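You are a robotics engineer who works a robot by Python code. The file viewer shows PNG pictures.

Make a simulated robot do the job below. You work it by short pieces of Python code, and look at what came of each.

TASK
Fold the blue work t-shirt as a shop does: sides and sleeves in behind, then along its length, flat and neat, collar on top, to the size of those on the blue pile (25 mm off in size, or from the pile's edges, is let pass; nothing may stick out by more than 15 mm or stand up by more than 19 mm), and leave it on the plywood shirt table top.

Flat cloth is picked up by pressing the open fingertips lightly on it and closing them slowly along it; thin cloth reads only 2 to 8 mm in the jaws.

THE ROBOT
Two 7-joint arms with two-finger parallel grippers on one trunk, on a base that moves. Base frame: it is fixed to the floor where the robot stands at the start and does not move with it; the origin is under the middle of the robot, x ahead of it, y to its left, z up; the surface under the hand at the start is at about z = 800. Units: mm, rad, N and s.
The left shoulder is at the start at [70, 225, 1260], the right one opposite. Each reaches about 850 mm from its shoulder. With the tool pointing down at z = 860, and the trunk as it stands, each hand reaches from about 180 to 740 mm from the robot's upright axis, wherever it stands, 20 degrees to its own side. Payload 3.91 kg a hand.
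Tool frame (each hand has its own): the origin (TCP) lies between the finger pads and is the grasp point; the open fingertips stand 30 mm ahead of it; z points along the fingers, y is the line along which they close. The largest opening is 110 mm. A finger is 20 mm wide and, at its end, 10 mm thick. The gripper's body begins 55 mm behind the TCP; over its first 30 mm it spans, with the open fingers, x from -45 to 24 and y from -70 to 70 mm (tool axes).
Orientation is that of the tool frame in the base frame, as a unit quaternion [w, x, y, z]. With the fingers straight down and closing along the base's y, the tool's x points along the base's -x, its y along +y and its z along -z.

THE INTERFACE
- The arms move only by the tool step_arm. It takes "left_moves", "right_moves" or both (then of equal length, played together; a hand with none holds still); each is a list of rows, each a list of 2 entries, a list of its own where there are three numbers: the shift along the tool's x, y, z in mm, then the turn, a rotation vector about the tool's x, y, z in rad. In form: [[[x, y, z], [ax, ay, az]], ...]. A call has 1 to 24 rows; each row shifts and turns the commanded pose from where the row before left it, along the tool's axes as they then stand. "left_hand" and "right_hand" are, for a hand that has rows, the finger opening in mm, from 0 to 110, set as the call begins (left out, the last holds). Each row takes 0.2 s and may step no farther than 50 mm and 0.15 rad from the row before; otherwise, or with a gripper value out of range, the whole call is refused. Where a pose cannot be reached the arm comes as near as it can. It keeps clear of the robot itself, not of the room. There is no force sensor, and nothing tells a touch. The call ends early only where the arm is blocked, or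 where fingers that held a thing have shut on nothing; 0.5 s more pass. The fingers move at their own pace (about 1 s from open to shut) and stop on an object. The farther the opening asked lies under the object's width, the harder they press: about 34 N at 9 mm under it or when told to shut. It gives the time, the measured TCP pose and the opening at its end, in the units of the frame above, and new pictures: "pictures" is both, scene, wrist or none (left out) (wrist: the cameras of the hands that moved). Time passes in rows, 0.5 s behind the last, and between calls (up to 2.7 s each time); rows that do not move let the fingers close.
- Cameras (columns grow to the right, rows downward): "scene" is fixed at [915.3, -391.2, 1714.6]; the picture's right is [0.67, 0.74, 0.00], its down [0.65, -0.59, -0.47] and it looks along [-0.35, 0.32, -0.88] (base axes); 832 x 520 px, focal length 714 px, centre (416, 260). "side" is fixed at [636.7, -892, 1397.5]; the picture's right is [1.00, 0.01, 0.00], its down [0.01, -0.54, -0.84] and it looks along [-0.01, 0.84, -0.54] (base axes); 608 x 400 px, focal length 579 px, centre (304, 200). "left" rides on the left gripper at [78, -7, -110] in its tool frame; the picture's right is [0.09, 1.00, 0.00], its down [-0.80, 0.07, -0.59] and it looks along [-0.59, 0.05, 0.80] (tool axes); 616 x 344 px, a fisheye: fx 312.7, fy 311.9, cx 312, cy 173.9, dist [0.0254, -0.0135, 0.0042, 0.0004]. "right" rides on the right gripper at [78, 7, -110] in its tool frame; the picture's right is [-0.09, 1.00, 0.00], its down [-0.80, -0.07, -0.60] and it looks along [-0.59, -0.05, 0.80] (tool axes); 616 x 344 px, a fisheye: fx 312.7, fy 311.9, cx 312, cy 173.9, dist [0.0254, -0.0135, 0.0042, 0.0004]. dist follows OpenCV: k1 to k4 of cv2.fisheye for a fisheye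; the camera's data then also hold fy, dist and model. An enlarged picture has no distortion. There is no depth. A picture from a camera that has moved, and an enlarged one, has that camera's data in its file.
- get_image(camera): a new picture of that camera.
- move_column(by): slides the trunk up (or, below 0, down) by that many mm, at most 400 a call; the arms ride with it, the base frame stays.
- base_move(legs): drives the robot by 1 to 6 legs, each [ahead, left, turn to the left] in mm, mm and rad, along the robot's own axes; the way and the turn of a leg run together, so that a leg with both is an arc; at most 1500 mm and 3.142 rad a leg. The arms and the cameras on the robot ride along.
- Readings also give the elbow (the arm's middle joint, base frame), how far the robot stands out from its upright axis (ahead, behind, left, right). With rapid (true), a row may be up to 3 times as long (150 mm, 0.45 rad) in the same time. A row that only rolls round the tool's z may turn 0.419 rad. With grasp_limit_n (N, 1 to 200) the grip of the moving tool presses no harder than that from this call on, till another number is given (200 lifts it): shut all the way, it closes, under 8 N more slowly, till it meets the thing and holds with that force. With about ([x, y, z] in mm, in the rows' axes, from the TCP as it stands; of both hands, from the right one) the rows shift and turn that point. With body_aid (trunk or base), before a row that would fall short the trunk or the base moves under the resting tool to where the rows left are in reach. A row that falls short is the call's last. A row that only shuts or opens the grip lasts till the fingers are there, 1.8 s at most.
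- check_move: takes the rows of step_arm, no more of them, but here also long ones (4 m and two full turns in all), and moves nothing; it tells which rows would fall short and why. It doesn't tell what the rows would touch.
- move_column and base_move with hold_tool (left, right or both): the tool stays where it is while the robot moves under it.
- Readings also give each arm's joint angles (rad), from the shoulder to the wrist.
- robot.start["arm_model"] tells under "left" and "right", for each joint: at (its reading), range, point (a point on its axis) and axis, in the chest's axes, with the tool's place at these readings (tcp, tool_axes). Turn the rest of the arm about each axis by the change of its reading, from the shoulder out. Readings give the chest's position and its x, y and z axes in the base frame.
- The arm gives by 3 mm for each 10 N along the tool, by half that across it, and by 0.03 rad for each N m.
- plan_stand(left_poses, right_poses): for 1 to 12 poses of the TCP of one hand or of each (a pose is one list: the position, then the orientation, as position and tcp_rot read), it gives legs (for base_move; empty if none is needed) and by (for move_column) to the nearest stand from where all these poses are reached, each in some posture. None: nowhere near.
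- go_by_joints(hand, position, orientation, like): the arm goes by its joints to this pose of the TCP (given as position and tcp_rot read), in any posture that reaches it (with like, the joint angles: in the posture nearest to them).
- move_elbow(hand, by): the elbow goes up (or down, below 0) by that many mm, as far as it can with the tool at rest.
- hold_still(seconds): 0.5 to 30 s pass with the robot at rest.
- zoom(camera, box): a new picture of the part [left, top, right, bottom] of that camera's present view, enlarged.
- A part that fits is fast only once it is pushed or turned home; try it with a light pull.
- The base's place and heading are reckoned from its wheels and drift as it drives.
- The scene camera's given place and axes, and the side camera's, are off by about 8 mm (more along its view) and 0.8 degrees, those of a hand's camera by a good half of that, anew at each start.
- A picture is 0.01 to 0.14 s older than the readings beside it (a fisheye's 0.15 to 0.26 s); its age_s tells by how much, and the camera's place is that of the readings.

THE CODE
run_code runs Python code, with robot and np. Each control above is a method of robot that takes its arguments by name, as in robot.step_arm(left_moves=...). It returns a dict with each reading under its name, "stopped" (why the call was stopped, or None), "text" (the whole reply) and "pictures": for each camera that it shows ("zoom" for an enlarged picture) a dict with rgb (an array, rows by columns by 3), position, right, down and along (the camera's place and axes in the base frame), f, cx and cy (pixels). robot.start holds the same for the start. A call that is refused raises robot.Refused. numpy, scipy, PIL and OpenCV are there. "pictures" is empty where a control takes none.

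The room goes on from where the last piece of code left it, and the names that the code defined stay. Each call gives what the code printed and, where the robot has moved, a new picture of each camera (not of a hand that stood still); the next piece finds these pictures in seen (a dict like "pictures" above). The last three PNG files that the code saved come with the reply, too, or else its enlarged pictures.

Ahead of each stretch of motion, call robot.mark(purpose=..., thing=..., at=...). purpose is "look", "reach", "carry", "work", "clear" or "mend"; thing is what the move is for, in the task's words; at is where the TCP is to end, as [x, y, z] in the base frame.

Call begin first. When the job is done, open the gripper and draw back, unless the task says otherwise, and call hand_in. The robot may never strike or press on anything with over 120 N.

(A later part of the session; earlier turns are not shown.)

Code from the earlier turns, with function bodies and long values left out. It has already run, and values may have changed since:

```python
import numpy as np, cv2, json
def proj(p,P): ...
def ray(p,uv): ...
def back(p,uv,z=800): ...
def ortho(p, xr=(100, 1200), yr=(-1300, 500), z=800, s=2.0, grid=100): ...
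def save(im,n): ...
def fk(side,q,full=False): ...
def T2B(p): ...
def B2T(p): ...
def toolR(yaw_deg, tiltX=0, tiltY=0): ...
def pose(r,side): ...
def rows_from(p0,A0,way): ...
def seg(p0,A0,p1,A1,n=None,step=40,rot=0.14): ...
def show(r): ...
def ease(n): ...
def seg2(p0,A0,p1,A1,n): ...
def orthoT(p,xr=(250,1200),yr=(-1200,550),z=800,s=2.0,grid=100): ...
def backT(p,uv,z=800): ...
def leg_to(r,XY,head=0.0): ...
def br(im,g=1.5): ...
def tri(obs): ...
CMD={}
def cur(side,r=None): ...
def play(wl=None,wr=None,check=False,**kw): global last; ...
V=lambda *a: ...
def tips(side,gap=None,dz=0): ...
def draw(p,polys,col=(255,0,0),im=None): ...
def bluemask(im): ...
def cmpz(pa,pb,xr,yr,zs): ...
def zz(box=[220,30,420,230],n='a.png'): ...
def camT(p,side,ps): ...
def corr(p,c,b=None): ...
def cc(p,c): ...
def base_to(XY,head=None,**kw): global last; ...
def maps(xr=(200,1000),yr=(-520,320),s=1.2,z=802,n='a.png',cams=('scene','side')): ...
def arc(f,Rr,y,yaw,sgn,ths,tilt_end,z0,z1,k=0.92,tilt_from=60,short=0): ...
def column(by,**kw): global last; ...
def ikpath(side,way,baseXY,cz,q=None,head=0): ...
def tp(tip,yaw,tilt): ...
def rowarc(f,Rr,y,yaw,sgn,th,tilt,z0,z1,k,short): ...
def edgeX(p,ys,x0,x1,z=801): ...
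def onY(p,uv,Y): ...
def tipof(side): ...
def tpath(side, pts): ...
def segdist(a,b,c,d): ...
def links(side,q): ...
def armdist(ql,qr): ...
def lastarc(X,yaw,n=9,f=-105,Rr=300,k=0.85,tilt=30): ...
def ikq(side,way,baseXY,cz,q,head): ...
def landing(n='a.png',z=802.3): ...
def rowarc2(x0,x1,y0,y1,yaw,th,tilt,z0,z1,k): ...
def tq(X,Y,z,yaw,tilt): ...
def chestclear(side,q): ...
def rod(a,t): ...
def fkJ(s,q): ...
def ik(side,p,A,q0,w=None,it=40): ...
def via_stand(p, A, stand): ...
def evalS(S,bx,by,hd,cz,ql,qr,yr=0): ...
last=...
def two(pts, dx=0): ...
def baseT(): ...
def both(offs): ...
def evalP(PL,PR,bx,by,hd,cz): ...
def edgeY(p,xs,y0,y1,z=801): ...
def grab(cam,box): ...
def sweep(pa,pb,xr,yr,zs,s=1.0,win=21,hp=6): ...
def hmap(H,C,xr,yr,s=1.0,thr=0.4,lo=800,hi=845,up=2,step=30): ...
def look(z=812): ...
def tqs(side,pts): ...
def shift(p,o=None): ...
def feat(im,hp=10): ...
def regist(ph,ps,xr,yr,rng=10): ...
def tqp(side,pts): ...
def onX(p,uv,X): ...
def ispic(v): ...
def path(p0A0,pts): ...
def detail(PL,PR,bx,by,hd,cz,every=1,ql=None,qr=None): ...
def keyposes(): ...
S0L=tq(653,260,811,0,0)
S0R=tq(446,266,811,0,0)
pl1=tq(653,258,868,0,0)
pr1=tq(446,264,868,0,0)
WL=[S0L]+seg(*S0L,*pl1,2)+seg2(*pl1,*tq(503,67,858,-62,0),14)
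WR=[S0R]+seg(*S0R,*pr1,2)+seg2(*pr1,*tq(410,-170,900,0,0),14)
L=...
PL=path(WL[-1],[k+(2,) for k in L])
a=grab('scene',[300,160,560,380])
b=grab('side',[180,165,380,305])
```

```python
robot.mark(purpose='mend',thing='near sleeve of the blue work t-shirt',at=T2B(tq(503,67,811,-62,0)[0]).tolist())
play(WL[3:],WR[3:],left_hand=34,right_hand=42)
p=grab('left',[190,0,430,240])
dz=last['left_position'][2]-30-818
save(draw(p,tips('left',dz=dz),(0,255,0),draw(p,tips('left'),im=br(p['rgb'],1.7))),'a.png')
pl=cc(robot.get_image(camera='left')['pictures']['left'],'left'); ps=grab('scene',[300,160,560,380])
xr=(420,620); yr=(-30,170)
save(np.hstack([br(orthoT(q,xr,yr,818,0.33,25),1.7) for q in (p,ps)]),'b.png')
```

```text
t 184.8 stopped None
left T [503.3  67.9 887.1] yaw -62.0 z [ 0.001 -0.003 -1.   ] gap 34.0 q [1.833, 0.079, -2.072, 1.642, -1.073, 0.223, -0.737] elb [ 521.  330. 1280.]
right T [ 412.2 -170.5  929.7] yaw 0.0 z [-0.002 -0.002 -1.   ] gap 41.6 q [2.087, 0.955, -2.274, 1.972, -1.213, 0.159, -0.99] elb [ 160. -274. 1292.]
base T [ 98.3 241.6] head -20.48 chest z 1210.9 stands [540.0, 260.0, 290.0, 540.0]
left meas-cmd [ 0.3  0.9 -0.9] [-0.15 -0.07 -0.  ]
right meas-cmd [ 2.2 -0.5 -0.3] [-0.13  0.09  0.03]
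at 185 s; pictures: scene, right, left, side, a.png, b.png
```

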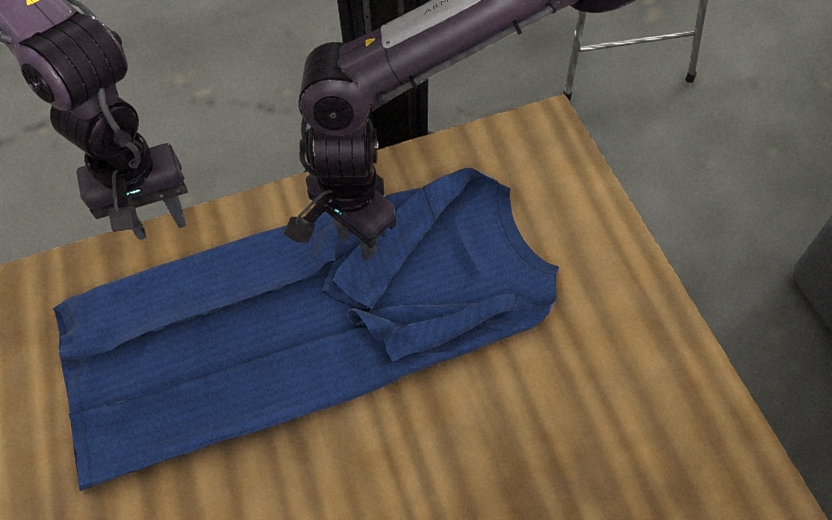

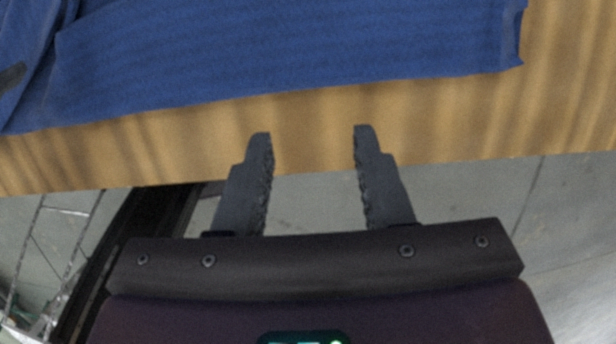

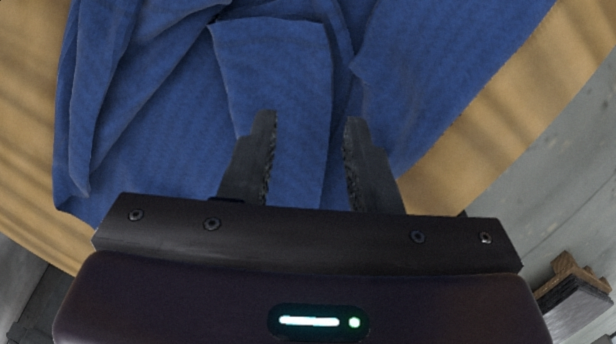

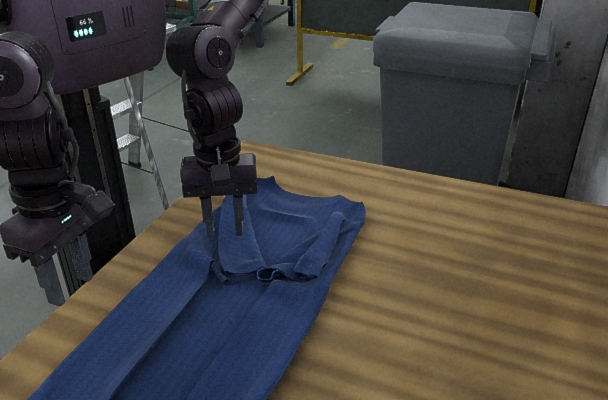

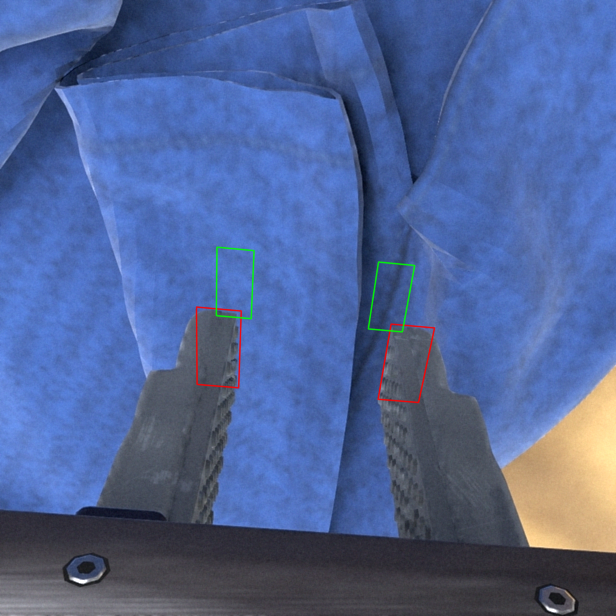

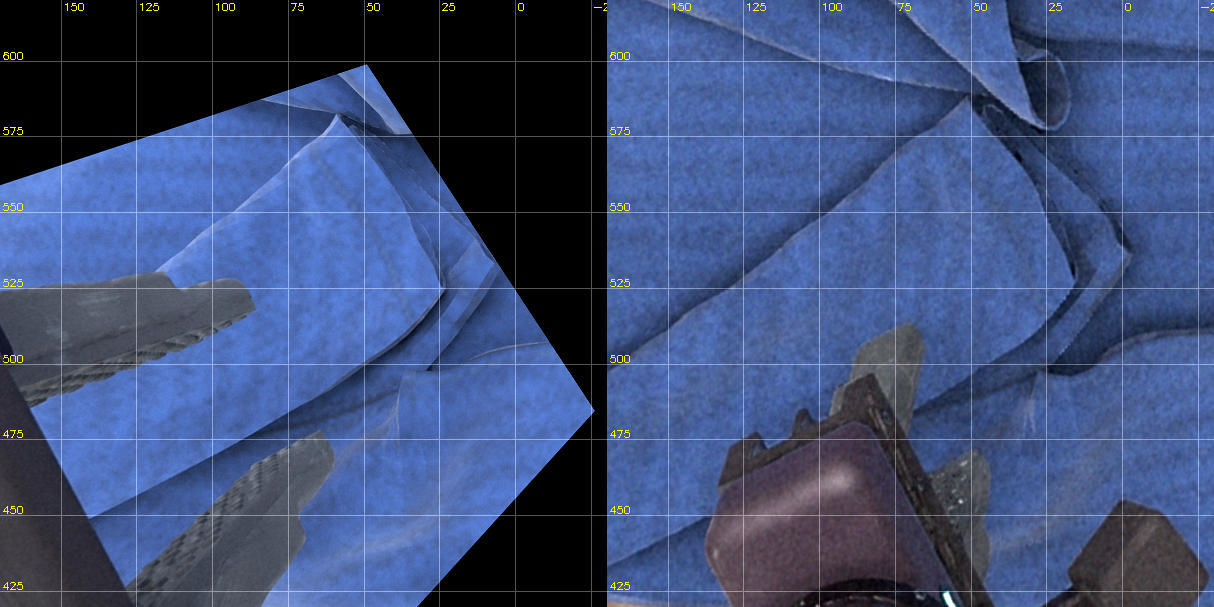

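```python
G=tq(503,66,810,-62,0)
play(seg2(*CMD['left'],*G,3))
play([G],left_hand=0,grasp_limit_n=8)
p=grab('left',[220,30,400,210]); d=grab('side',[180,200,320,295])
save(br(p['rgb'],1.7),'a.png'); save(br(d['rgb'],1.7),'b.png')
```

```text
t 185.8 stopped None
left T [503.3  66.7 839.3] yaw -62.0 z [ 0.  0. -1.] gap 34.0 q [1.747, 0.033, -2.149, 1.573, -0.997, 0.171, -0.752] elb [ 521.  316. 1254.]
right T [ 411.9 -171.1  929.5] yaw 0.0 z [-0.002 -0.002 -1.   ] gap 41.6 q [2.086, 0.955, -2.276, 1.972, -1.211, 0.157, -0.99] elb [ 160. -274. 1292.]
base T [ 98.3 241.6] head -20.48 chest z 1211.9 stands [540.0, 260.0, 290.0, 540.0]
left meas-cmd [ 0.3  0.7 -0.7] [ 0.  0. -0.]
right meas-cmd [ 1.9 -1.1 -0.5] [-0.13  0.09  0.03]
t 188.1 stopped None
left T [503.4  66.4 839.8] yaw -62.0 z [ 0.002  0.006 -1.   ] gap 4.0 q [1.747, 0.028, -2.149, 1.569, -1.002, 0.173, -0.752] elb [ 520.  315. 1254.]
right T [ 411.9 -171.   929.6] yaw 0.0 z [-0.002 -0.002 -1.   ] gap 41.6 q [2.086, 0.955, -2.276, 1.972, -1.211, 0.157, -0.99] elb [ 160. -274. 1292.]
base T [ 98.4 241.6] head -20.48 chest z 1211.9 stands [540.0, 260.0, 290.0, 540.0]
left meas-cmd [ 0.4  0.4 -0.2] [ 0.32 -0.12 -0.  ]
right meas-cmd [ 1.9 -1.  -0.4] [-0.13  0.09  0.03]
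at 188 s; pictures: scene, left, side, a.png, b.png
```

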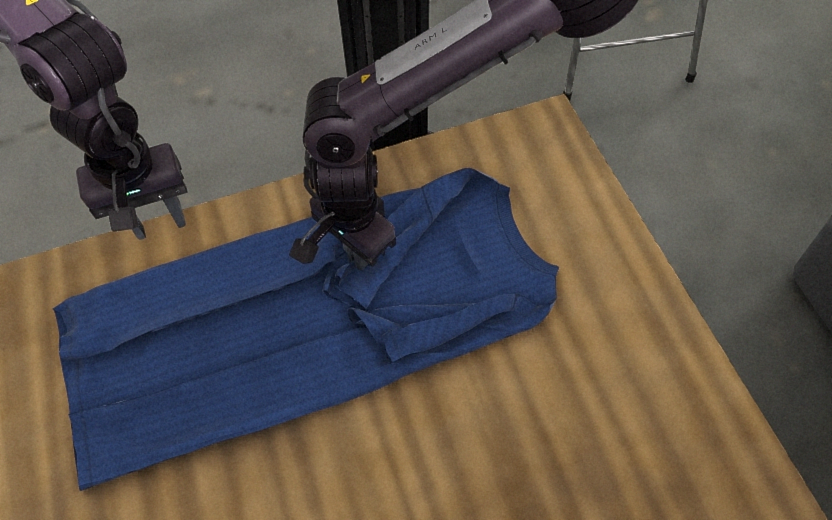

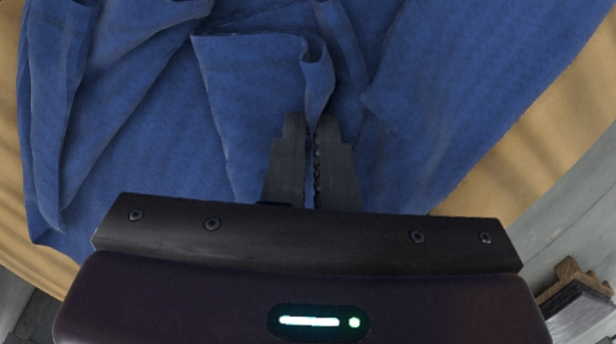

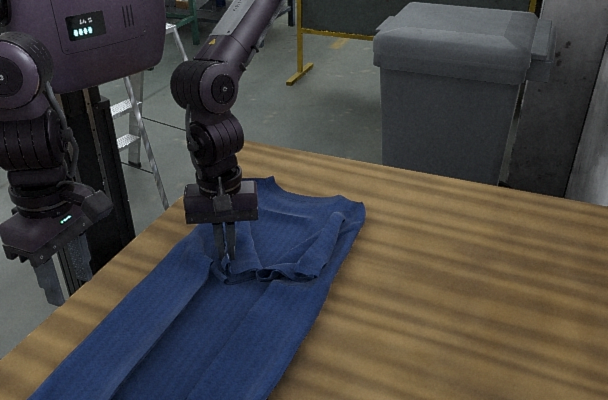

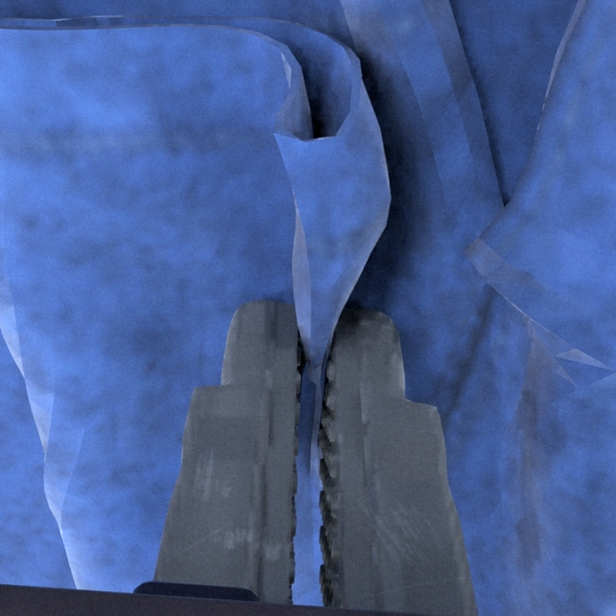

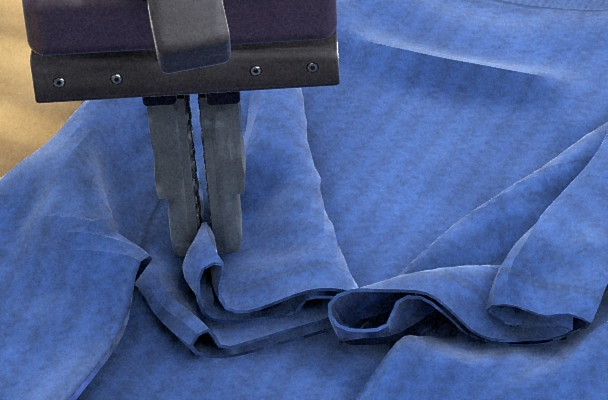

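```python
from scipy.interpolate import CubicSpline
def spl(side,pts,n,tilt=None):
    # smooth fingertip path through pts (X,Y,z,yaw[,tilt]); starts at the commanded pose
    P_=np.array([list(k)+[0]*(5-len(k)) for k in pts],float)
    d=np.r_[0,np.cumsum(np.linalg.norm(np.diff(P_[:,:3],axis=0),axis=1)+1e-3+1.5*np.abs(np.diff(P_[:,3]))+1.5*np.abs(np.diff(P_[:,4])))]
    from scipy.interpolate import PchipInterpolator
    f=PchipInterpolator(d,P_); return [tq(*f(s*d[-1])) for s in ease(n)]
W=spl('left',[(503,66,810,-62),(512,80,845,-59),(537,114,866,-50),(564,152,856,-41),(580,176,832,-36),(585,183,816,-34)],12)
print(max(np.linalg.norm(r[0]) for r in rows_from(*CMD['left'],W)),max(np.linalg.norm(r[1]) for r in rows_from(*CMD['left'],W)))
robot.mark(purpose='mend',thing='near sleeve of the blue work t-shirt: lay it flat',at=T2B(W[-1][0]).tolist())
play(W,grasp_limit_n=15)
a=grab('scene',[300,150,570,380]); b=grab('side',[180,165,380,305])
save(br(a['rgb'],1.6),'a.png'); save(br(b['rgb'],1.6),'b.png')
```

```text
19.1061066187274 0.06644861412702277
t 190.9 stopped None
left T [585.2 183.6 845.7] yaw -34.2 z [-0.002  0.    -1.   ] gap 4.2 q [1.784, 0.419, -2.196, 1.691, -1.014, 0.127, -0.559] elb [ 542.  430. 1258.]
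right T [ 412.1 -170.8  929.7] yaw 0.0 z [-0.002 -0.002 -1.   ] gap 41.6 q [2.089, 0.958, -2.276, 1.972, -1.215, 0.159, -0.991] elb [ 159. -274. 1291.]
base T [ 98.3 241.6] head -20.48 chest z 1210.5 stands [580.0, 260.0, 410.0, 540.0]
left meas-cmd [ 0.2  0.6 -0.3] [ 0.01  0.11 -0.19]
right meas-cmd [ 2.1 -0.8 -0.3] [-0.13  0.09  0.03]
at 191 s; pictures: scene, left, side, a.png, b.png
```

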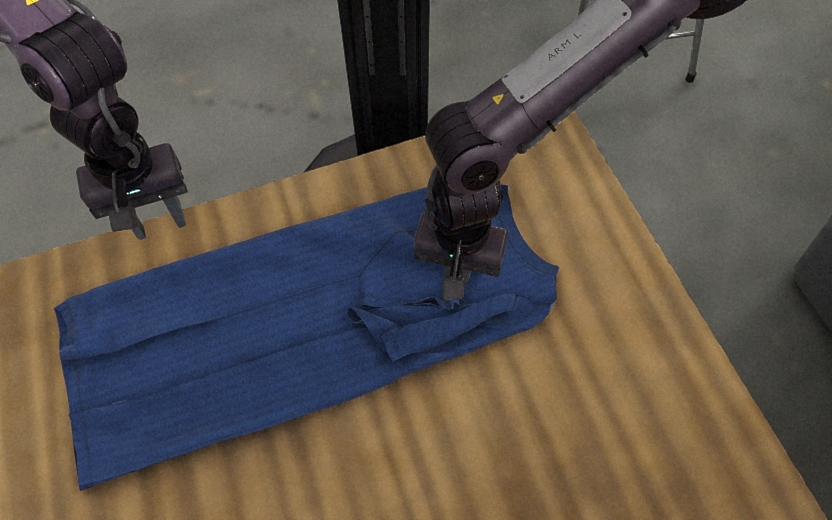

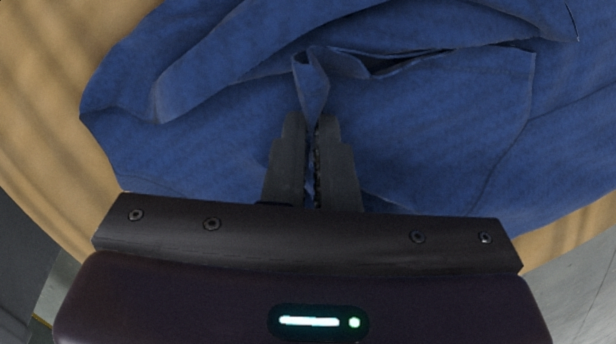

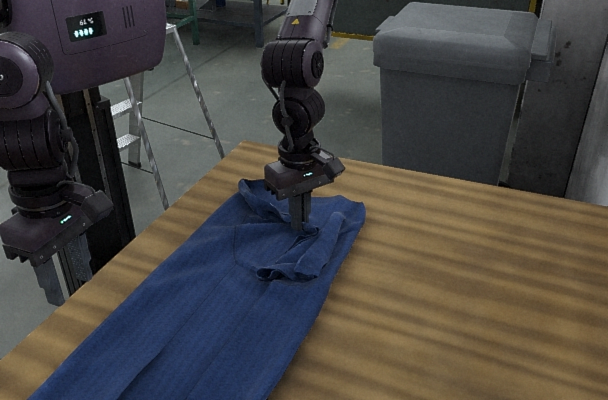

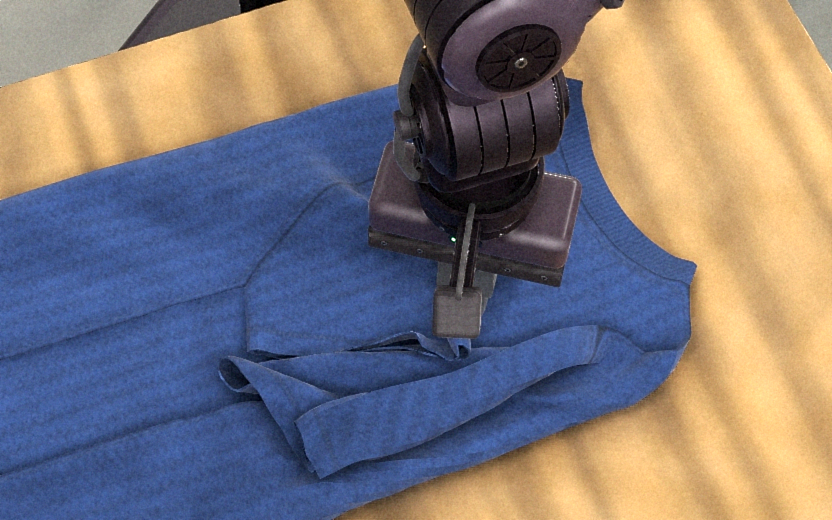

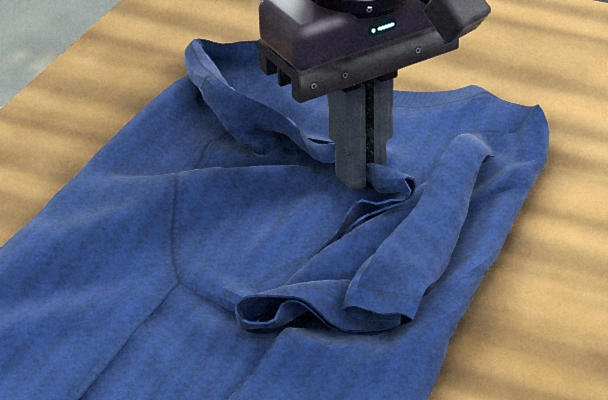

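```python
xr=(370,730); yr=(-60,360)
pl=cc(robot.get_image(camera='left')['pictures']['left'],'left')
a=grab('scene',[280,140,580,390]); b=grab('side',[160,160,390,320])
save(np.hstack([br(orthoT(q,xr,yr,805,0.7,50),1.6) for q in (a,b)]),'a.png')
b2=grab('side',[215,170,335,250]); save(cv2.resize(br(b2['rgb'],1.9),None,fx=1.5,fy=1.5,interpolation=cv2.INTER_CUBIC),'b.png')
H,C=sweep(a,b,xr,yr,np.arange(798,846,1.0),s=1,win=18,hp=5)
save(hmap(H,C,xr,yr,thr=0.3,step=20,up=2,hi=845),'c.png')
```

```text
at 191 s; pictures: a.png, b.png, c.png
```

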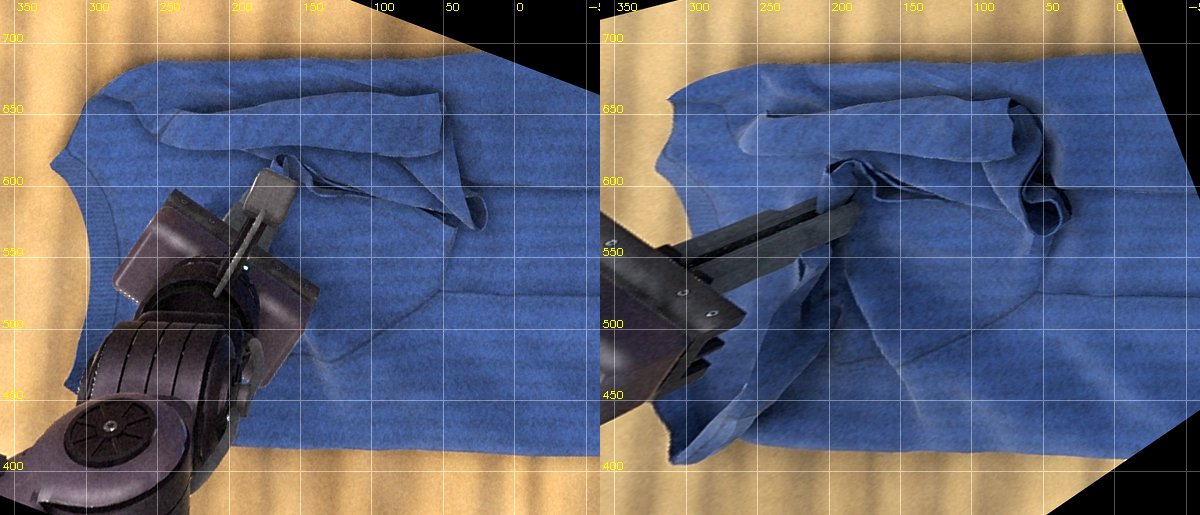

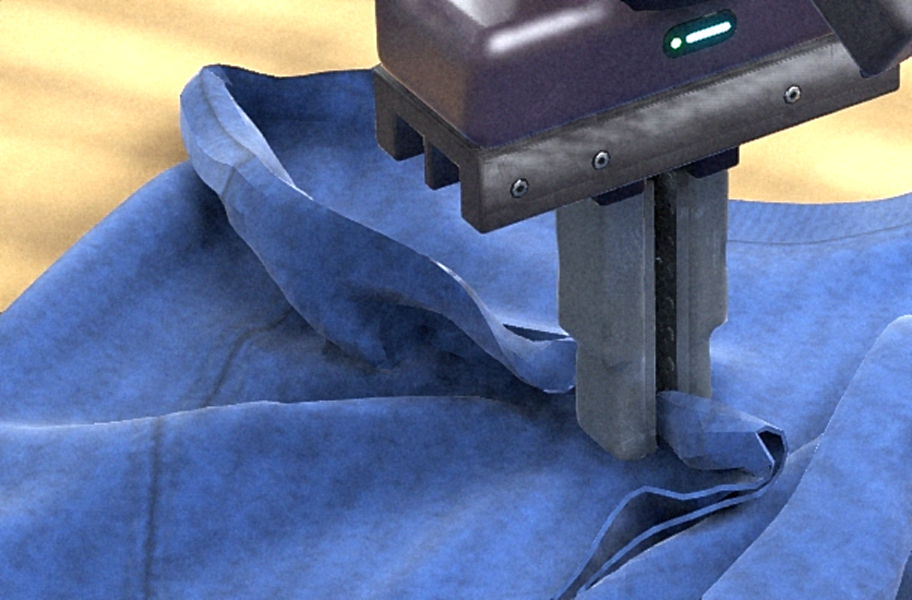

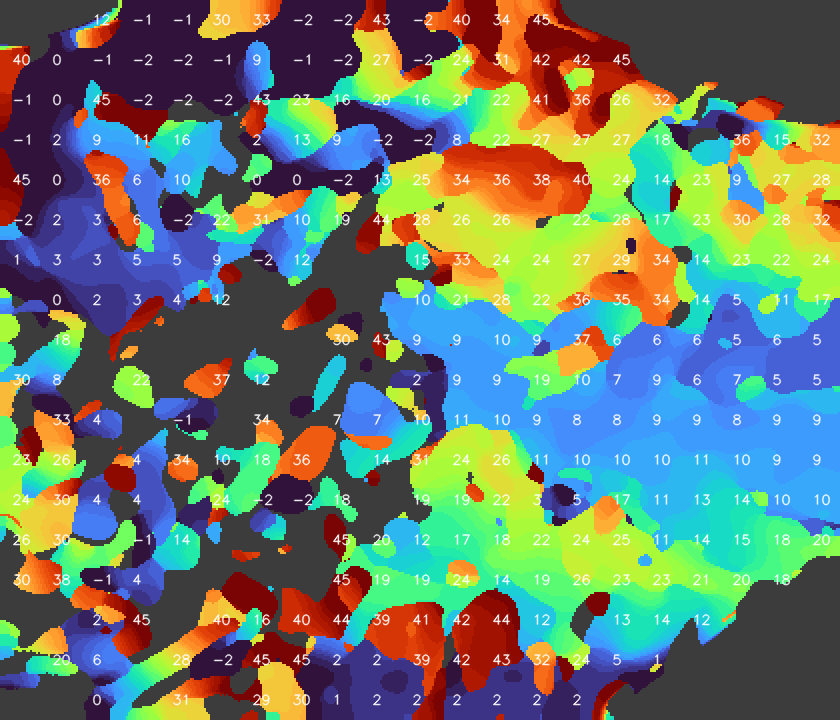

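```python
W=[CMD['left']]+spl('left',[(585,183,816,-34),(594,198,813,-34),(602,214,814,-34),(598,218,840,-36),(560,200,872,-50),(500,130,872,-85)],12)
print(max(np.linalg.norm(r[0]) for r in rows_from(*CMD['left'],W)),max(np.linalg.norm(r[1]) for r in rows_from(*CMD['left'],W)))
print(evalP(W,[CMD['right']]*len(W),98.3,241.6,-20.5,1211))
```

```text
23.239732781866948 0.11384250202399067
(0, 0, 217, 244)
at 191 s; pictures: none, as the robot has not moved
```

```python
W=[CMD['left']]+spl('left',[(585,183,816,-34),(594,198,813,-34),(602,214,814,-34),(598,216,842,-38),(575,195,875,-55)],8)
robot.mark(purpose='clear',thing='near sleeve of the blue work t-shirt',at=T2B(W[-1][0]).tolist())
play(W,left_hand=18)
a=grab('scene',[280,140,580,390]); b=grab('side',[180,165,380,305]); p=grab('left',[100,0,516,230])
save(br(a['rgb'],1.6),'a.png'); save(cv2.resize(br(b['rgb'],1.8),None,fx=1.5,fy=1.5,interpolation=cv2.INTER_CUBIC),'b.png')
```

```text
t 193.9 stopped None
left T [575.2 195.5 905.1] yaw -55.0 z [ 0.001  0.004 -1.   ] gap 18.4 q [1.96, 0.473, -2.204, 1.836, -1.054, 0.216, -0.86] elb [ 529.  451. 1303.]
right T [ 411.7 -171.   929.5] yaw 0.0 z [-0.002 -0.002 -1.   ] gap 41.6 q [2.089, 0.956, -2.276, 1.972, -1.215, 0.161, -0.991] elb [ 159. -274. 1291.]
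base T [ 98.3 241.6] head -20.48 chest z 1210.2 stands [560.0, 260.0, 420.0, 540.0]
left meas-cmd [0.2 0.5 0.1] [ 0.22 -0.07 -0.  ]
right meas-cmd [ 1.7 -1.  -0.5] [-0.13  0.09  0.03]
at 194 s; pictures: scene, left, side, a.png, b.png
```

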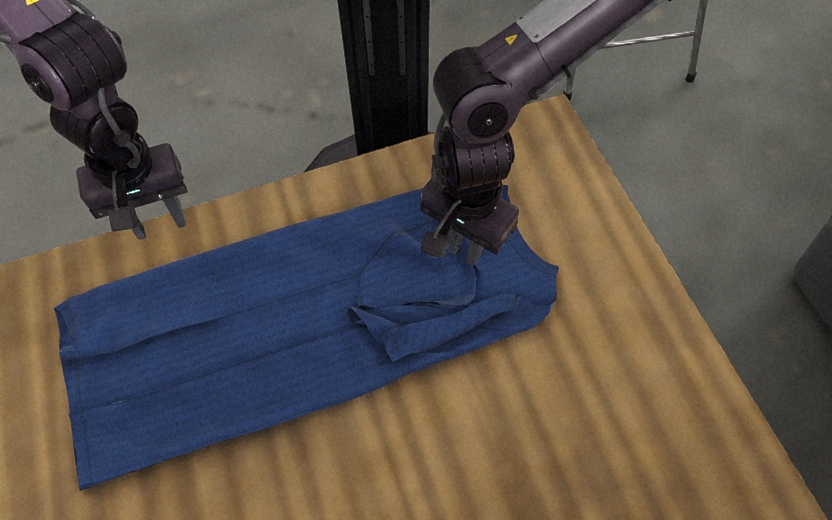

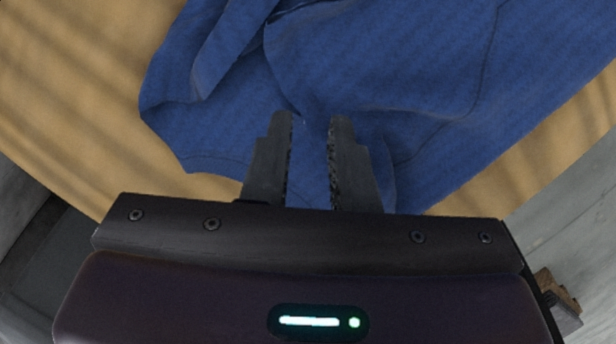

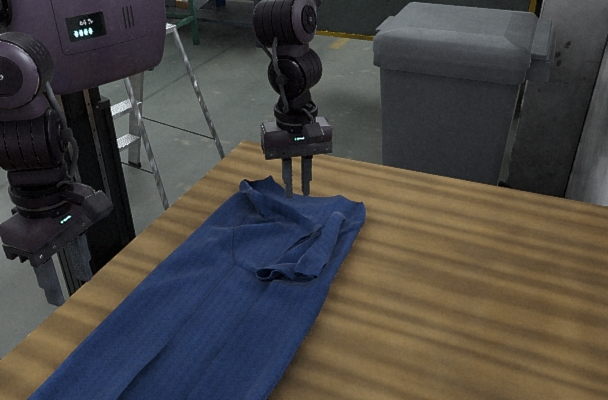

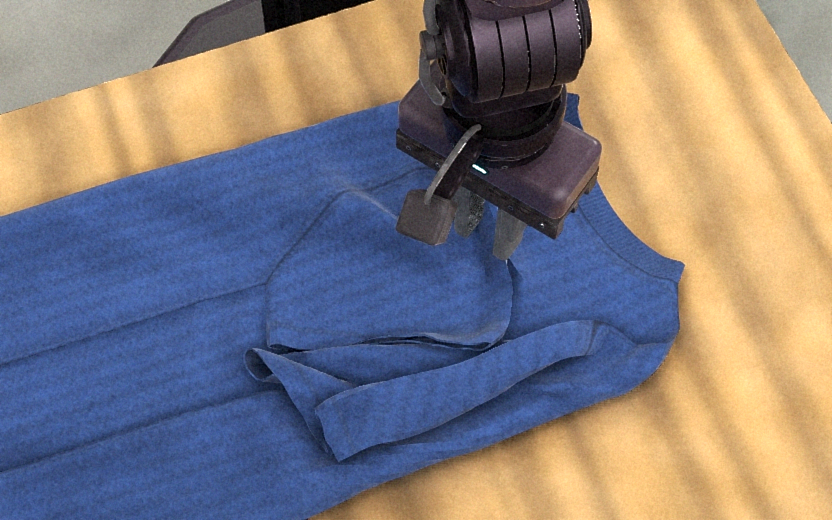

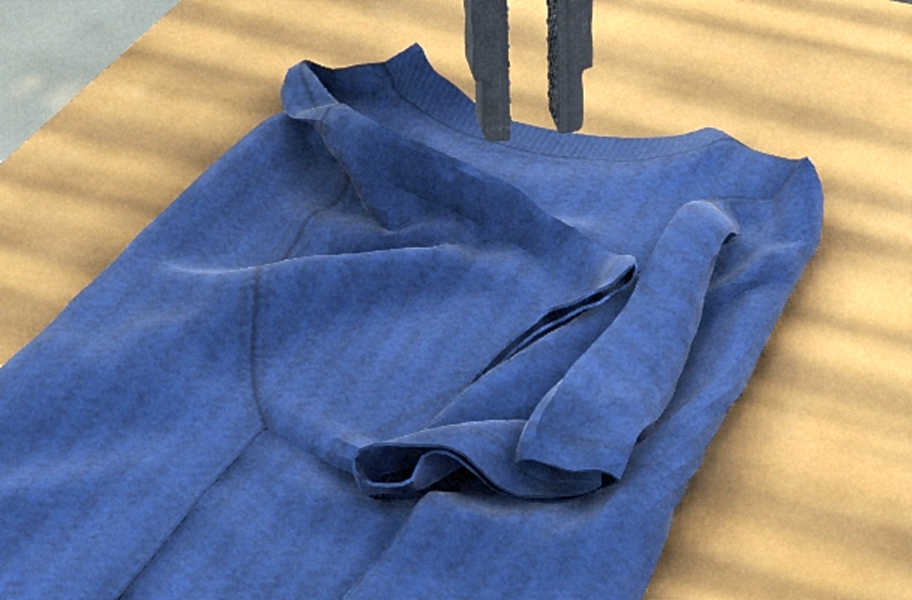

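```python
W=spl('left',[(575,195,875,-55),(520,125,860,-75),(484,88,828,-88),(480,95,812,-90)],7)+[tq(480,y,z,-90,0) for y,z in((115,809.5),(140,809),(165,809),(190,809),(215,809),(240,809),(262,809),(282,808.5),(300,808.5),(315,810),(325,822),(322,845),(310,868))]
rr=rows_from(*CMD['left'],W); print(len(W),max(np.linalg.norm(r[0]) for r in rr),max(np.linalg.norm(r[1]) for r in rr))
print(evalP(W,[CMD['right']]*len(W),98.3,241.6,-20.5,1211))
robot.mark(purpose='mend',thing='near shoulder of the blue work t-shirt: smooth it',at=T2B(W[-4][0]).tolist())
play(W,left_hand=44)
a=grab('scene',[280,140,580,390]); b=grab('side',[180,165,380,305]); p=grab('left',[100,0,516,230])
save(br(a['rgb'],1.6),'a.png'); save(cv2.resize(br(b['rgb'],1.8),None,fx=1.5,fy=1.5,interpolation=cv2.INTER_CUBIC),'b.png')
```

```text
20 31.906671845813655 0.11448451282116798
(0, 0, 187, 209)
t 198.4 stopped None
left T [480.9 311.  897.8] yaw -90.0 z [ 0.  0. -1.] gap 44.2 q [1.873, 0.951, -2.108, 2.328, -1.241, -0.072, -1.463] elb [ 498.  582. 1257.]
right T [ 412.2 -170.8  929.5] yaw 0.0 z [-0.004 -0.003 -1.   ] gap 41.6 q [2.086, 0.955, -2.276, 1.969, -1.213, 0.161, -0.993] elb [ 160. -274. 1291.]
base T [ 98.3 241.6] head -20.48 chest z 1210.9 stands [540.0, 260.0, 530.0, 540.0]
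left meas-cmd [ 0.9  1.  -0.2] [0. 0. 0.]
right meas-cmd [ 2.2 -0.8 -0.5] [-0.16  0.2   0.03]
at 198 s; pictures: scene, left, side, a.png, b.png
```

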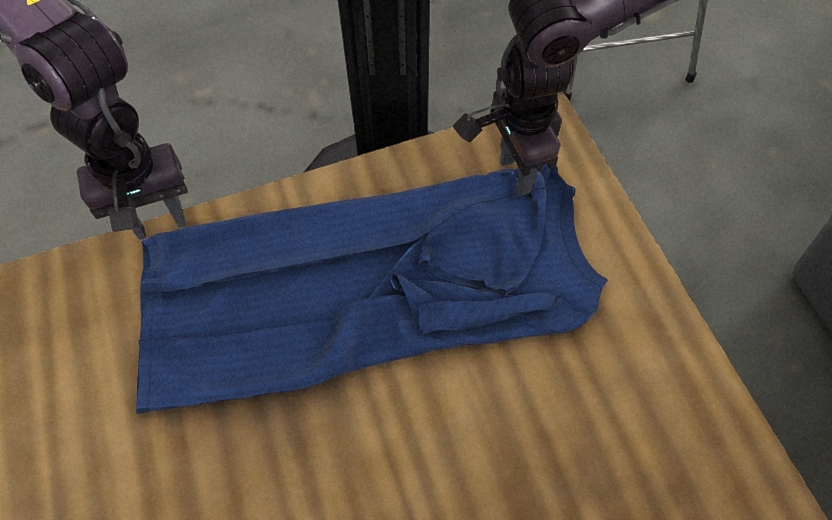

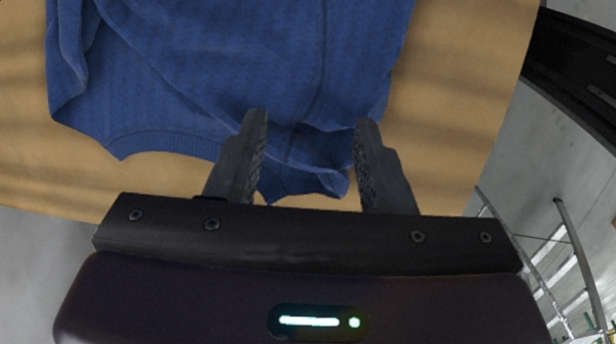

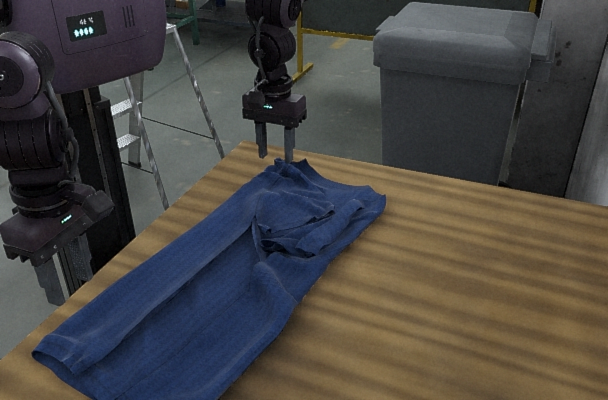

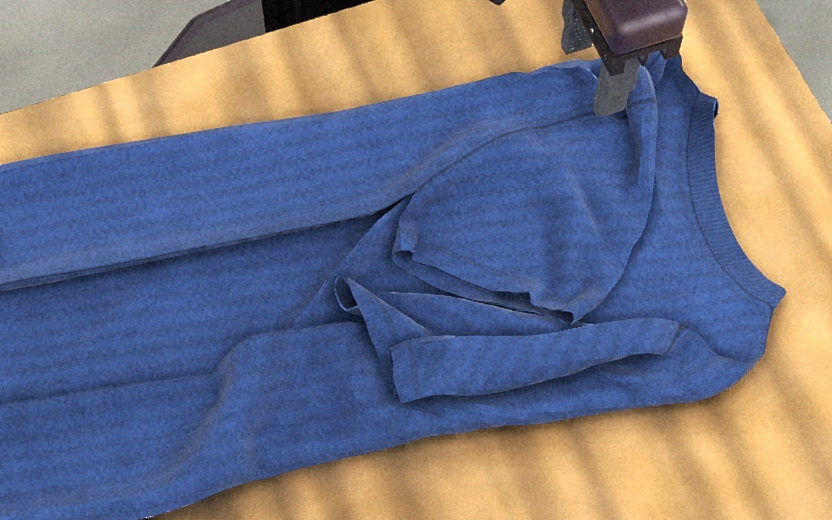

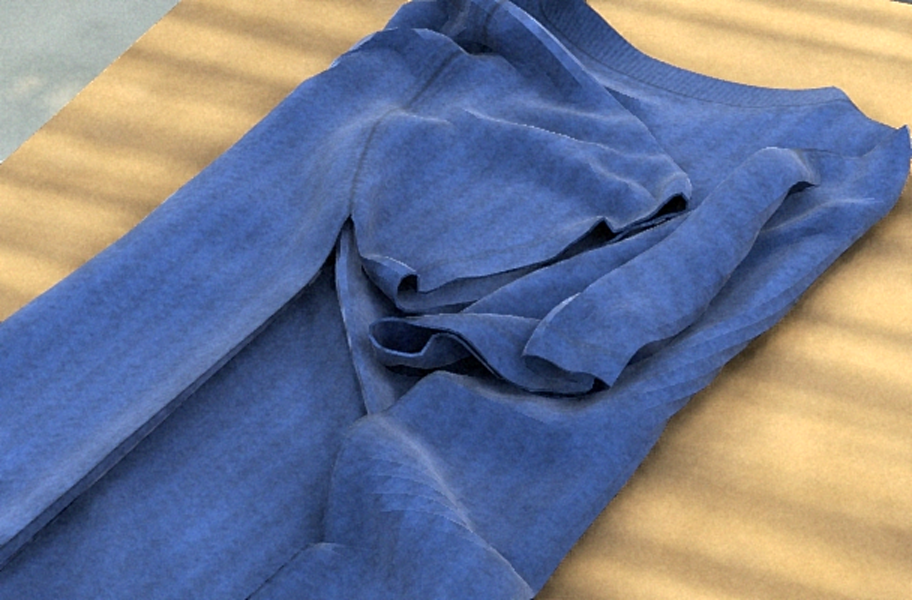

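```python
xr=(300,780); yr=(-330,470)
a=grab('scene',[110,120,640,440]); b=grab('side',[0,130,420,400])
save(np.vstack([br(orthoT(q,xr,yr,805,0.8,50),1.6) for q in (a,b)]),'a.png')
H,C=sweep(a,b,xr,yr,np.arange(798,850,1.0),s=1,win=24,hp=6)
save(hmap(H,C,xr,yr,thr=0.3,step=25,up=2,hi=845),'c.png')
p=grab('left',[60,0,480,230]); save(br(p['rgb'],1.7),'b.png')
```

```text
at 198 s; pictures: a.png, c.png, b.png
```

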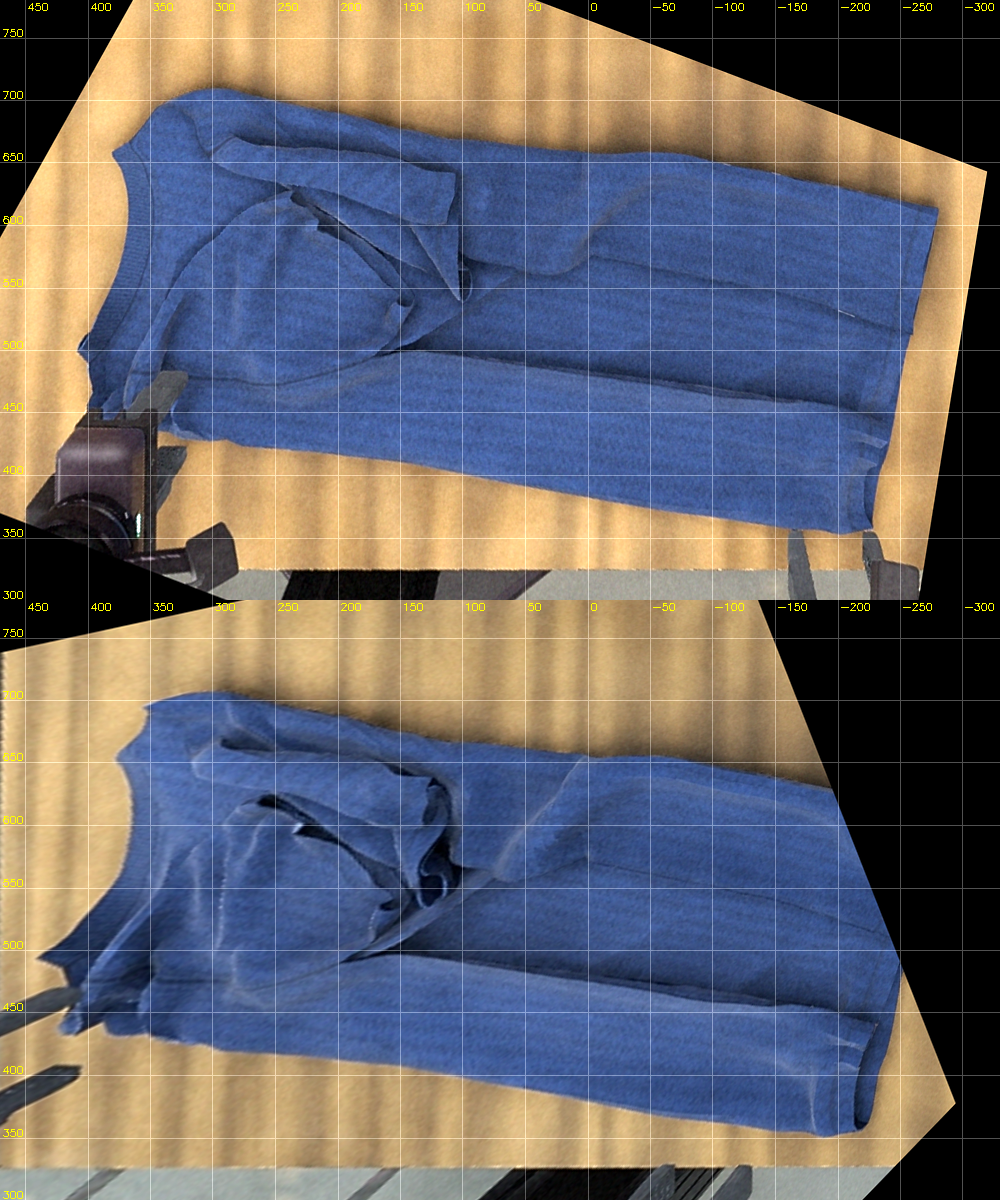

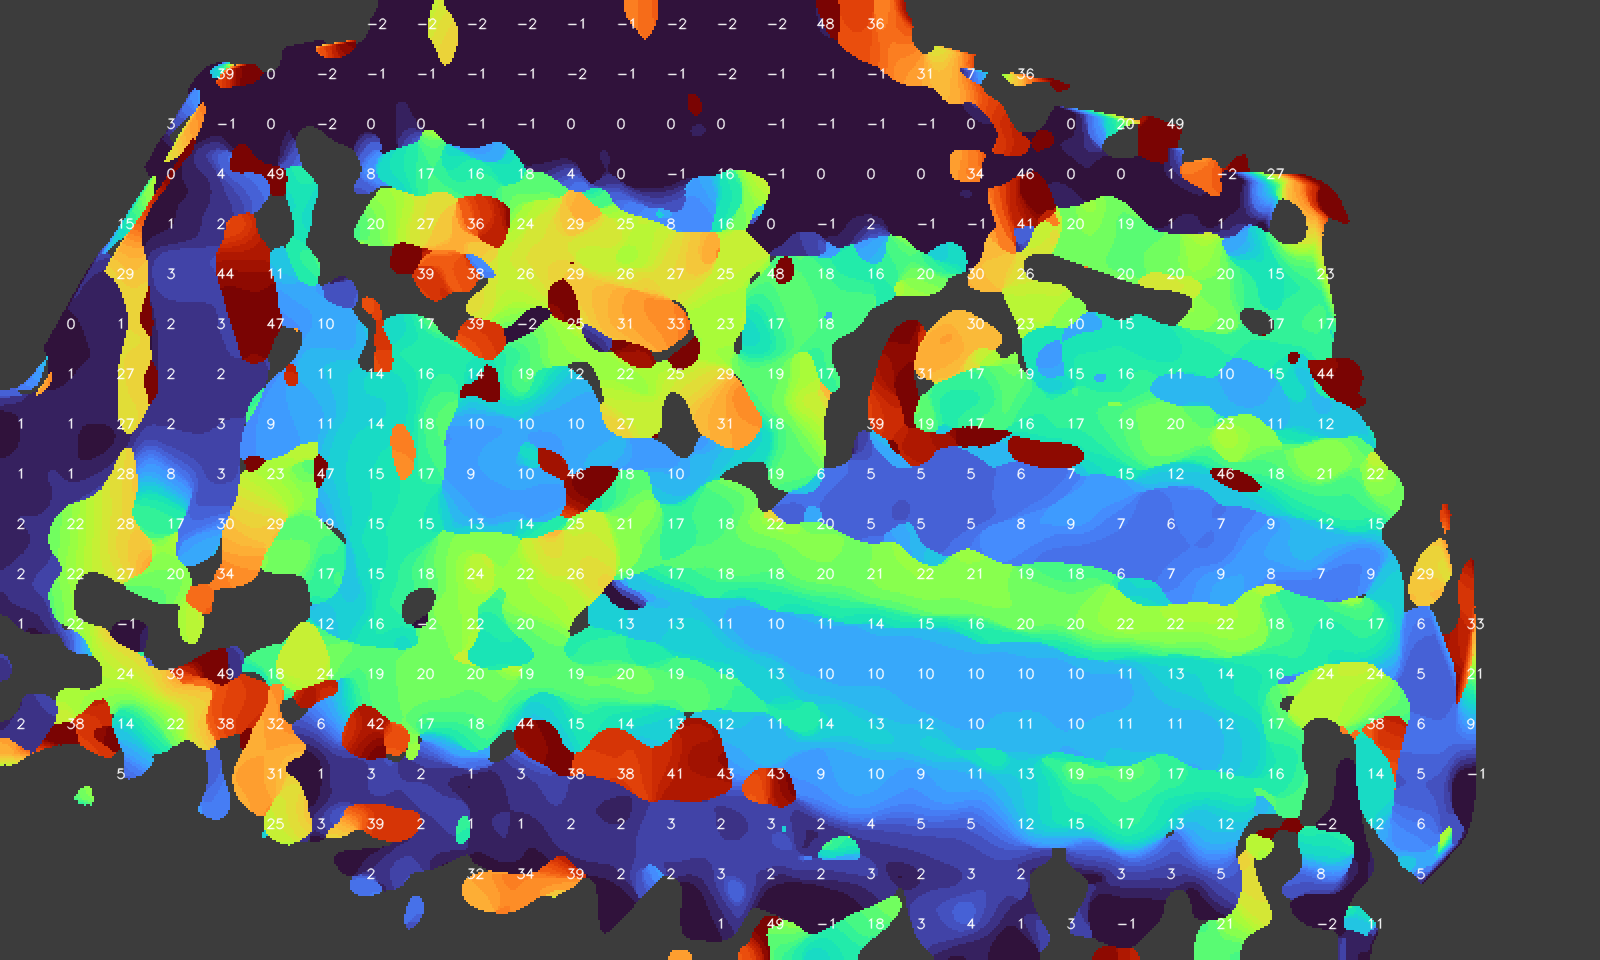

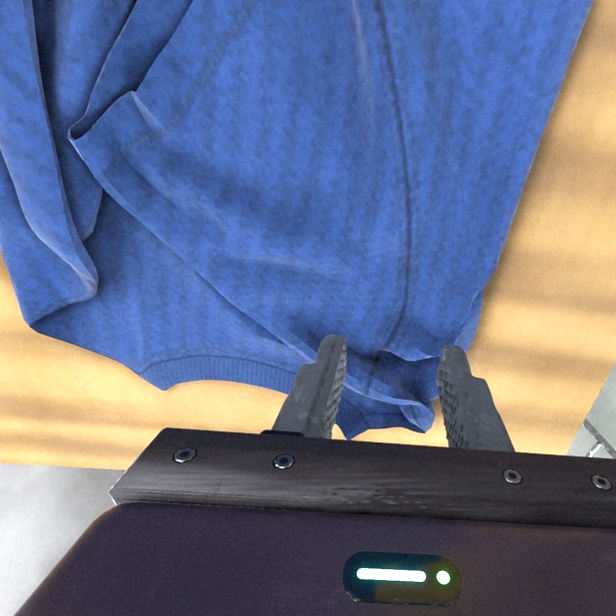

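```python
Za=grab('scene',[495,140,595,215]); Zb=grab('side',[245,145,345,210]); Zc=grab('left',[230,100,400,230])
save(np.hstack([br(Za['rgb'],1.9),np.pad(br(Zb['rgb'],1.9),((0,120),(0,0),(0,0)))]),'a.png'); save(br(Zc['rgb'],1.9),'b.png')
Zd=grab('scene',[110,215,230,310]); Ze=grab('side',[15,310,135,400]); Zf=grab('right',[200,0,520,170])
save(np.hstack([br(Zd['rgb'],1.9),np.pad(br(Ze['rgb'],1.9),((0,120),(0,0),(0,0))),br(Zf['rgb'],1.6)[:520]]),'c.png')
```

```text
at 198 s; pictures: a.png, b.png
```

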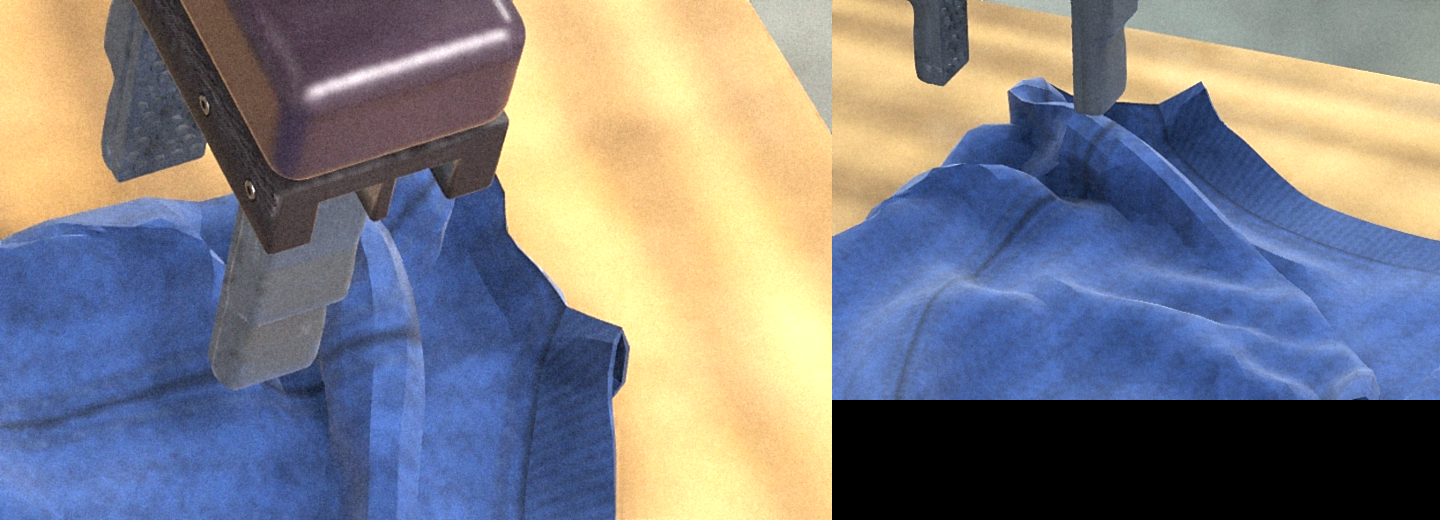

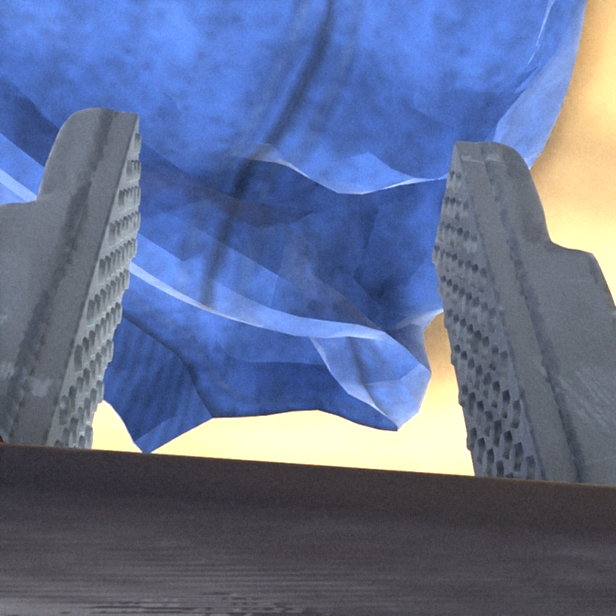

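```python
save(br(Zd['rgb'],1.9),'a.png'); save(br(Ze['rgb'],1.9),'b.png'); save(br(Zf['rgb'],1.6),'c.png')
Zcs=shift(Zc) if False else Zc
print('corner top',tri([(Zc,np.array([398.,428])),(Zb,np.array([1040-832.,80]))]))
print('collar tip',tri([(Zc,np.array([146.,452])),(Zb,np.array([1201-832.,82]))]),tri([(Za,np.array([622.,330])),(Zb,np.array([1201-832.,82]))]))
print('seam top',tri([(Zc,np.array([210.,305])),(Zb,np.array([1112-832.,120]))]),tri([(Za,np.array([418.,336])),(Zb,np.array([1112-832.,120]))]))
print('collar seam',tri([(Zc,np.array([212.,417])),(Zb,np.array([1160-832.,104]))]),tri([(Za,np.array([566.,306])),(Zb,np.array([1160-832.,104]))]))
```

```text
corner top (array([448.9, 400.7, 816.4]), array([0.8, 0.8]))
collar tip (array([507.1, 408.3, 822.6]), array([0.7, 0.7])) (array([512.8, 396.8, 829.5]), array([0.6, 0.6]))
seam top (array([493.8, 361. , 829.1]), array([0.5, 0.5])) (array([499.1, 354. , 833. ]), array([1.9, 1.9]))
collar seam (array([492.8, 404.6, 813. ]), array([1., 1.])) (array([498.7, 392.5, 820.7]), array([0., 0.]))
at 198 s; pictures: a.png, b.png, c.png
```

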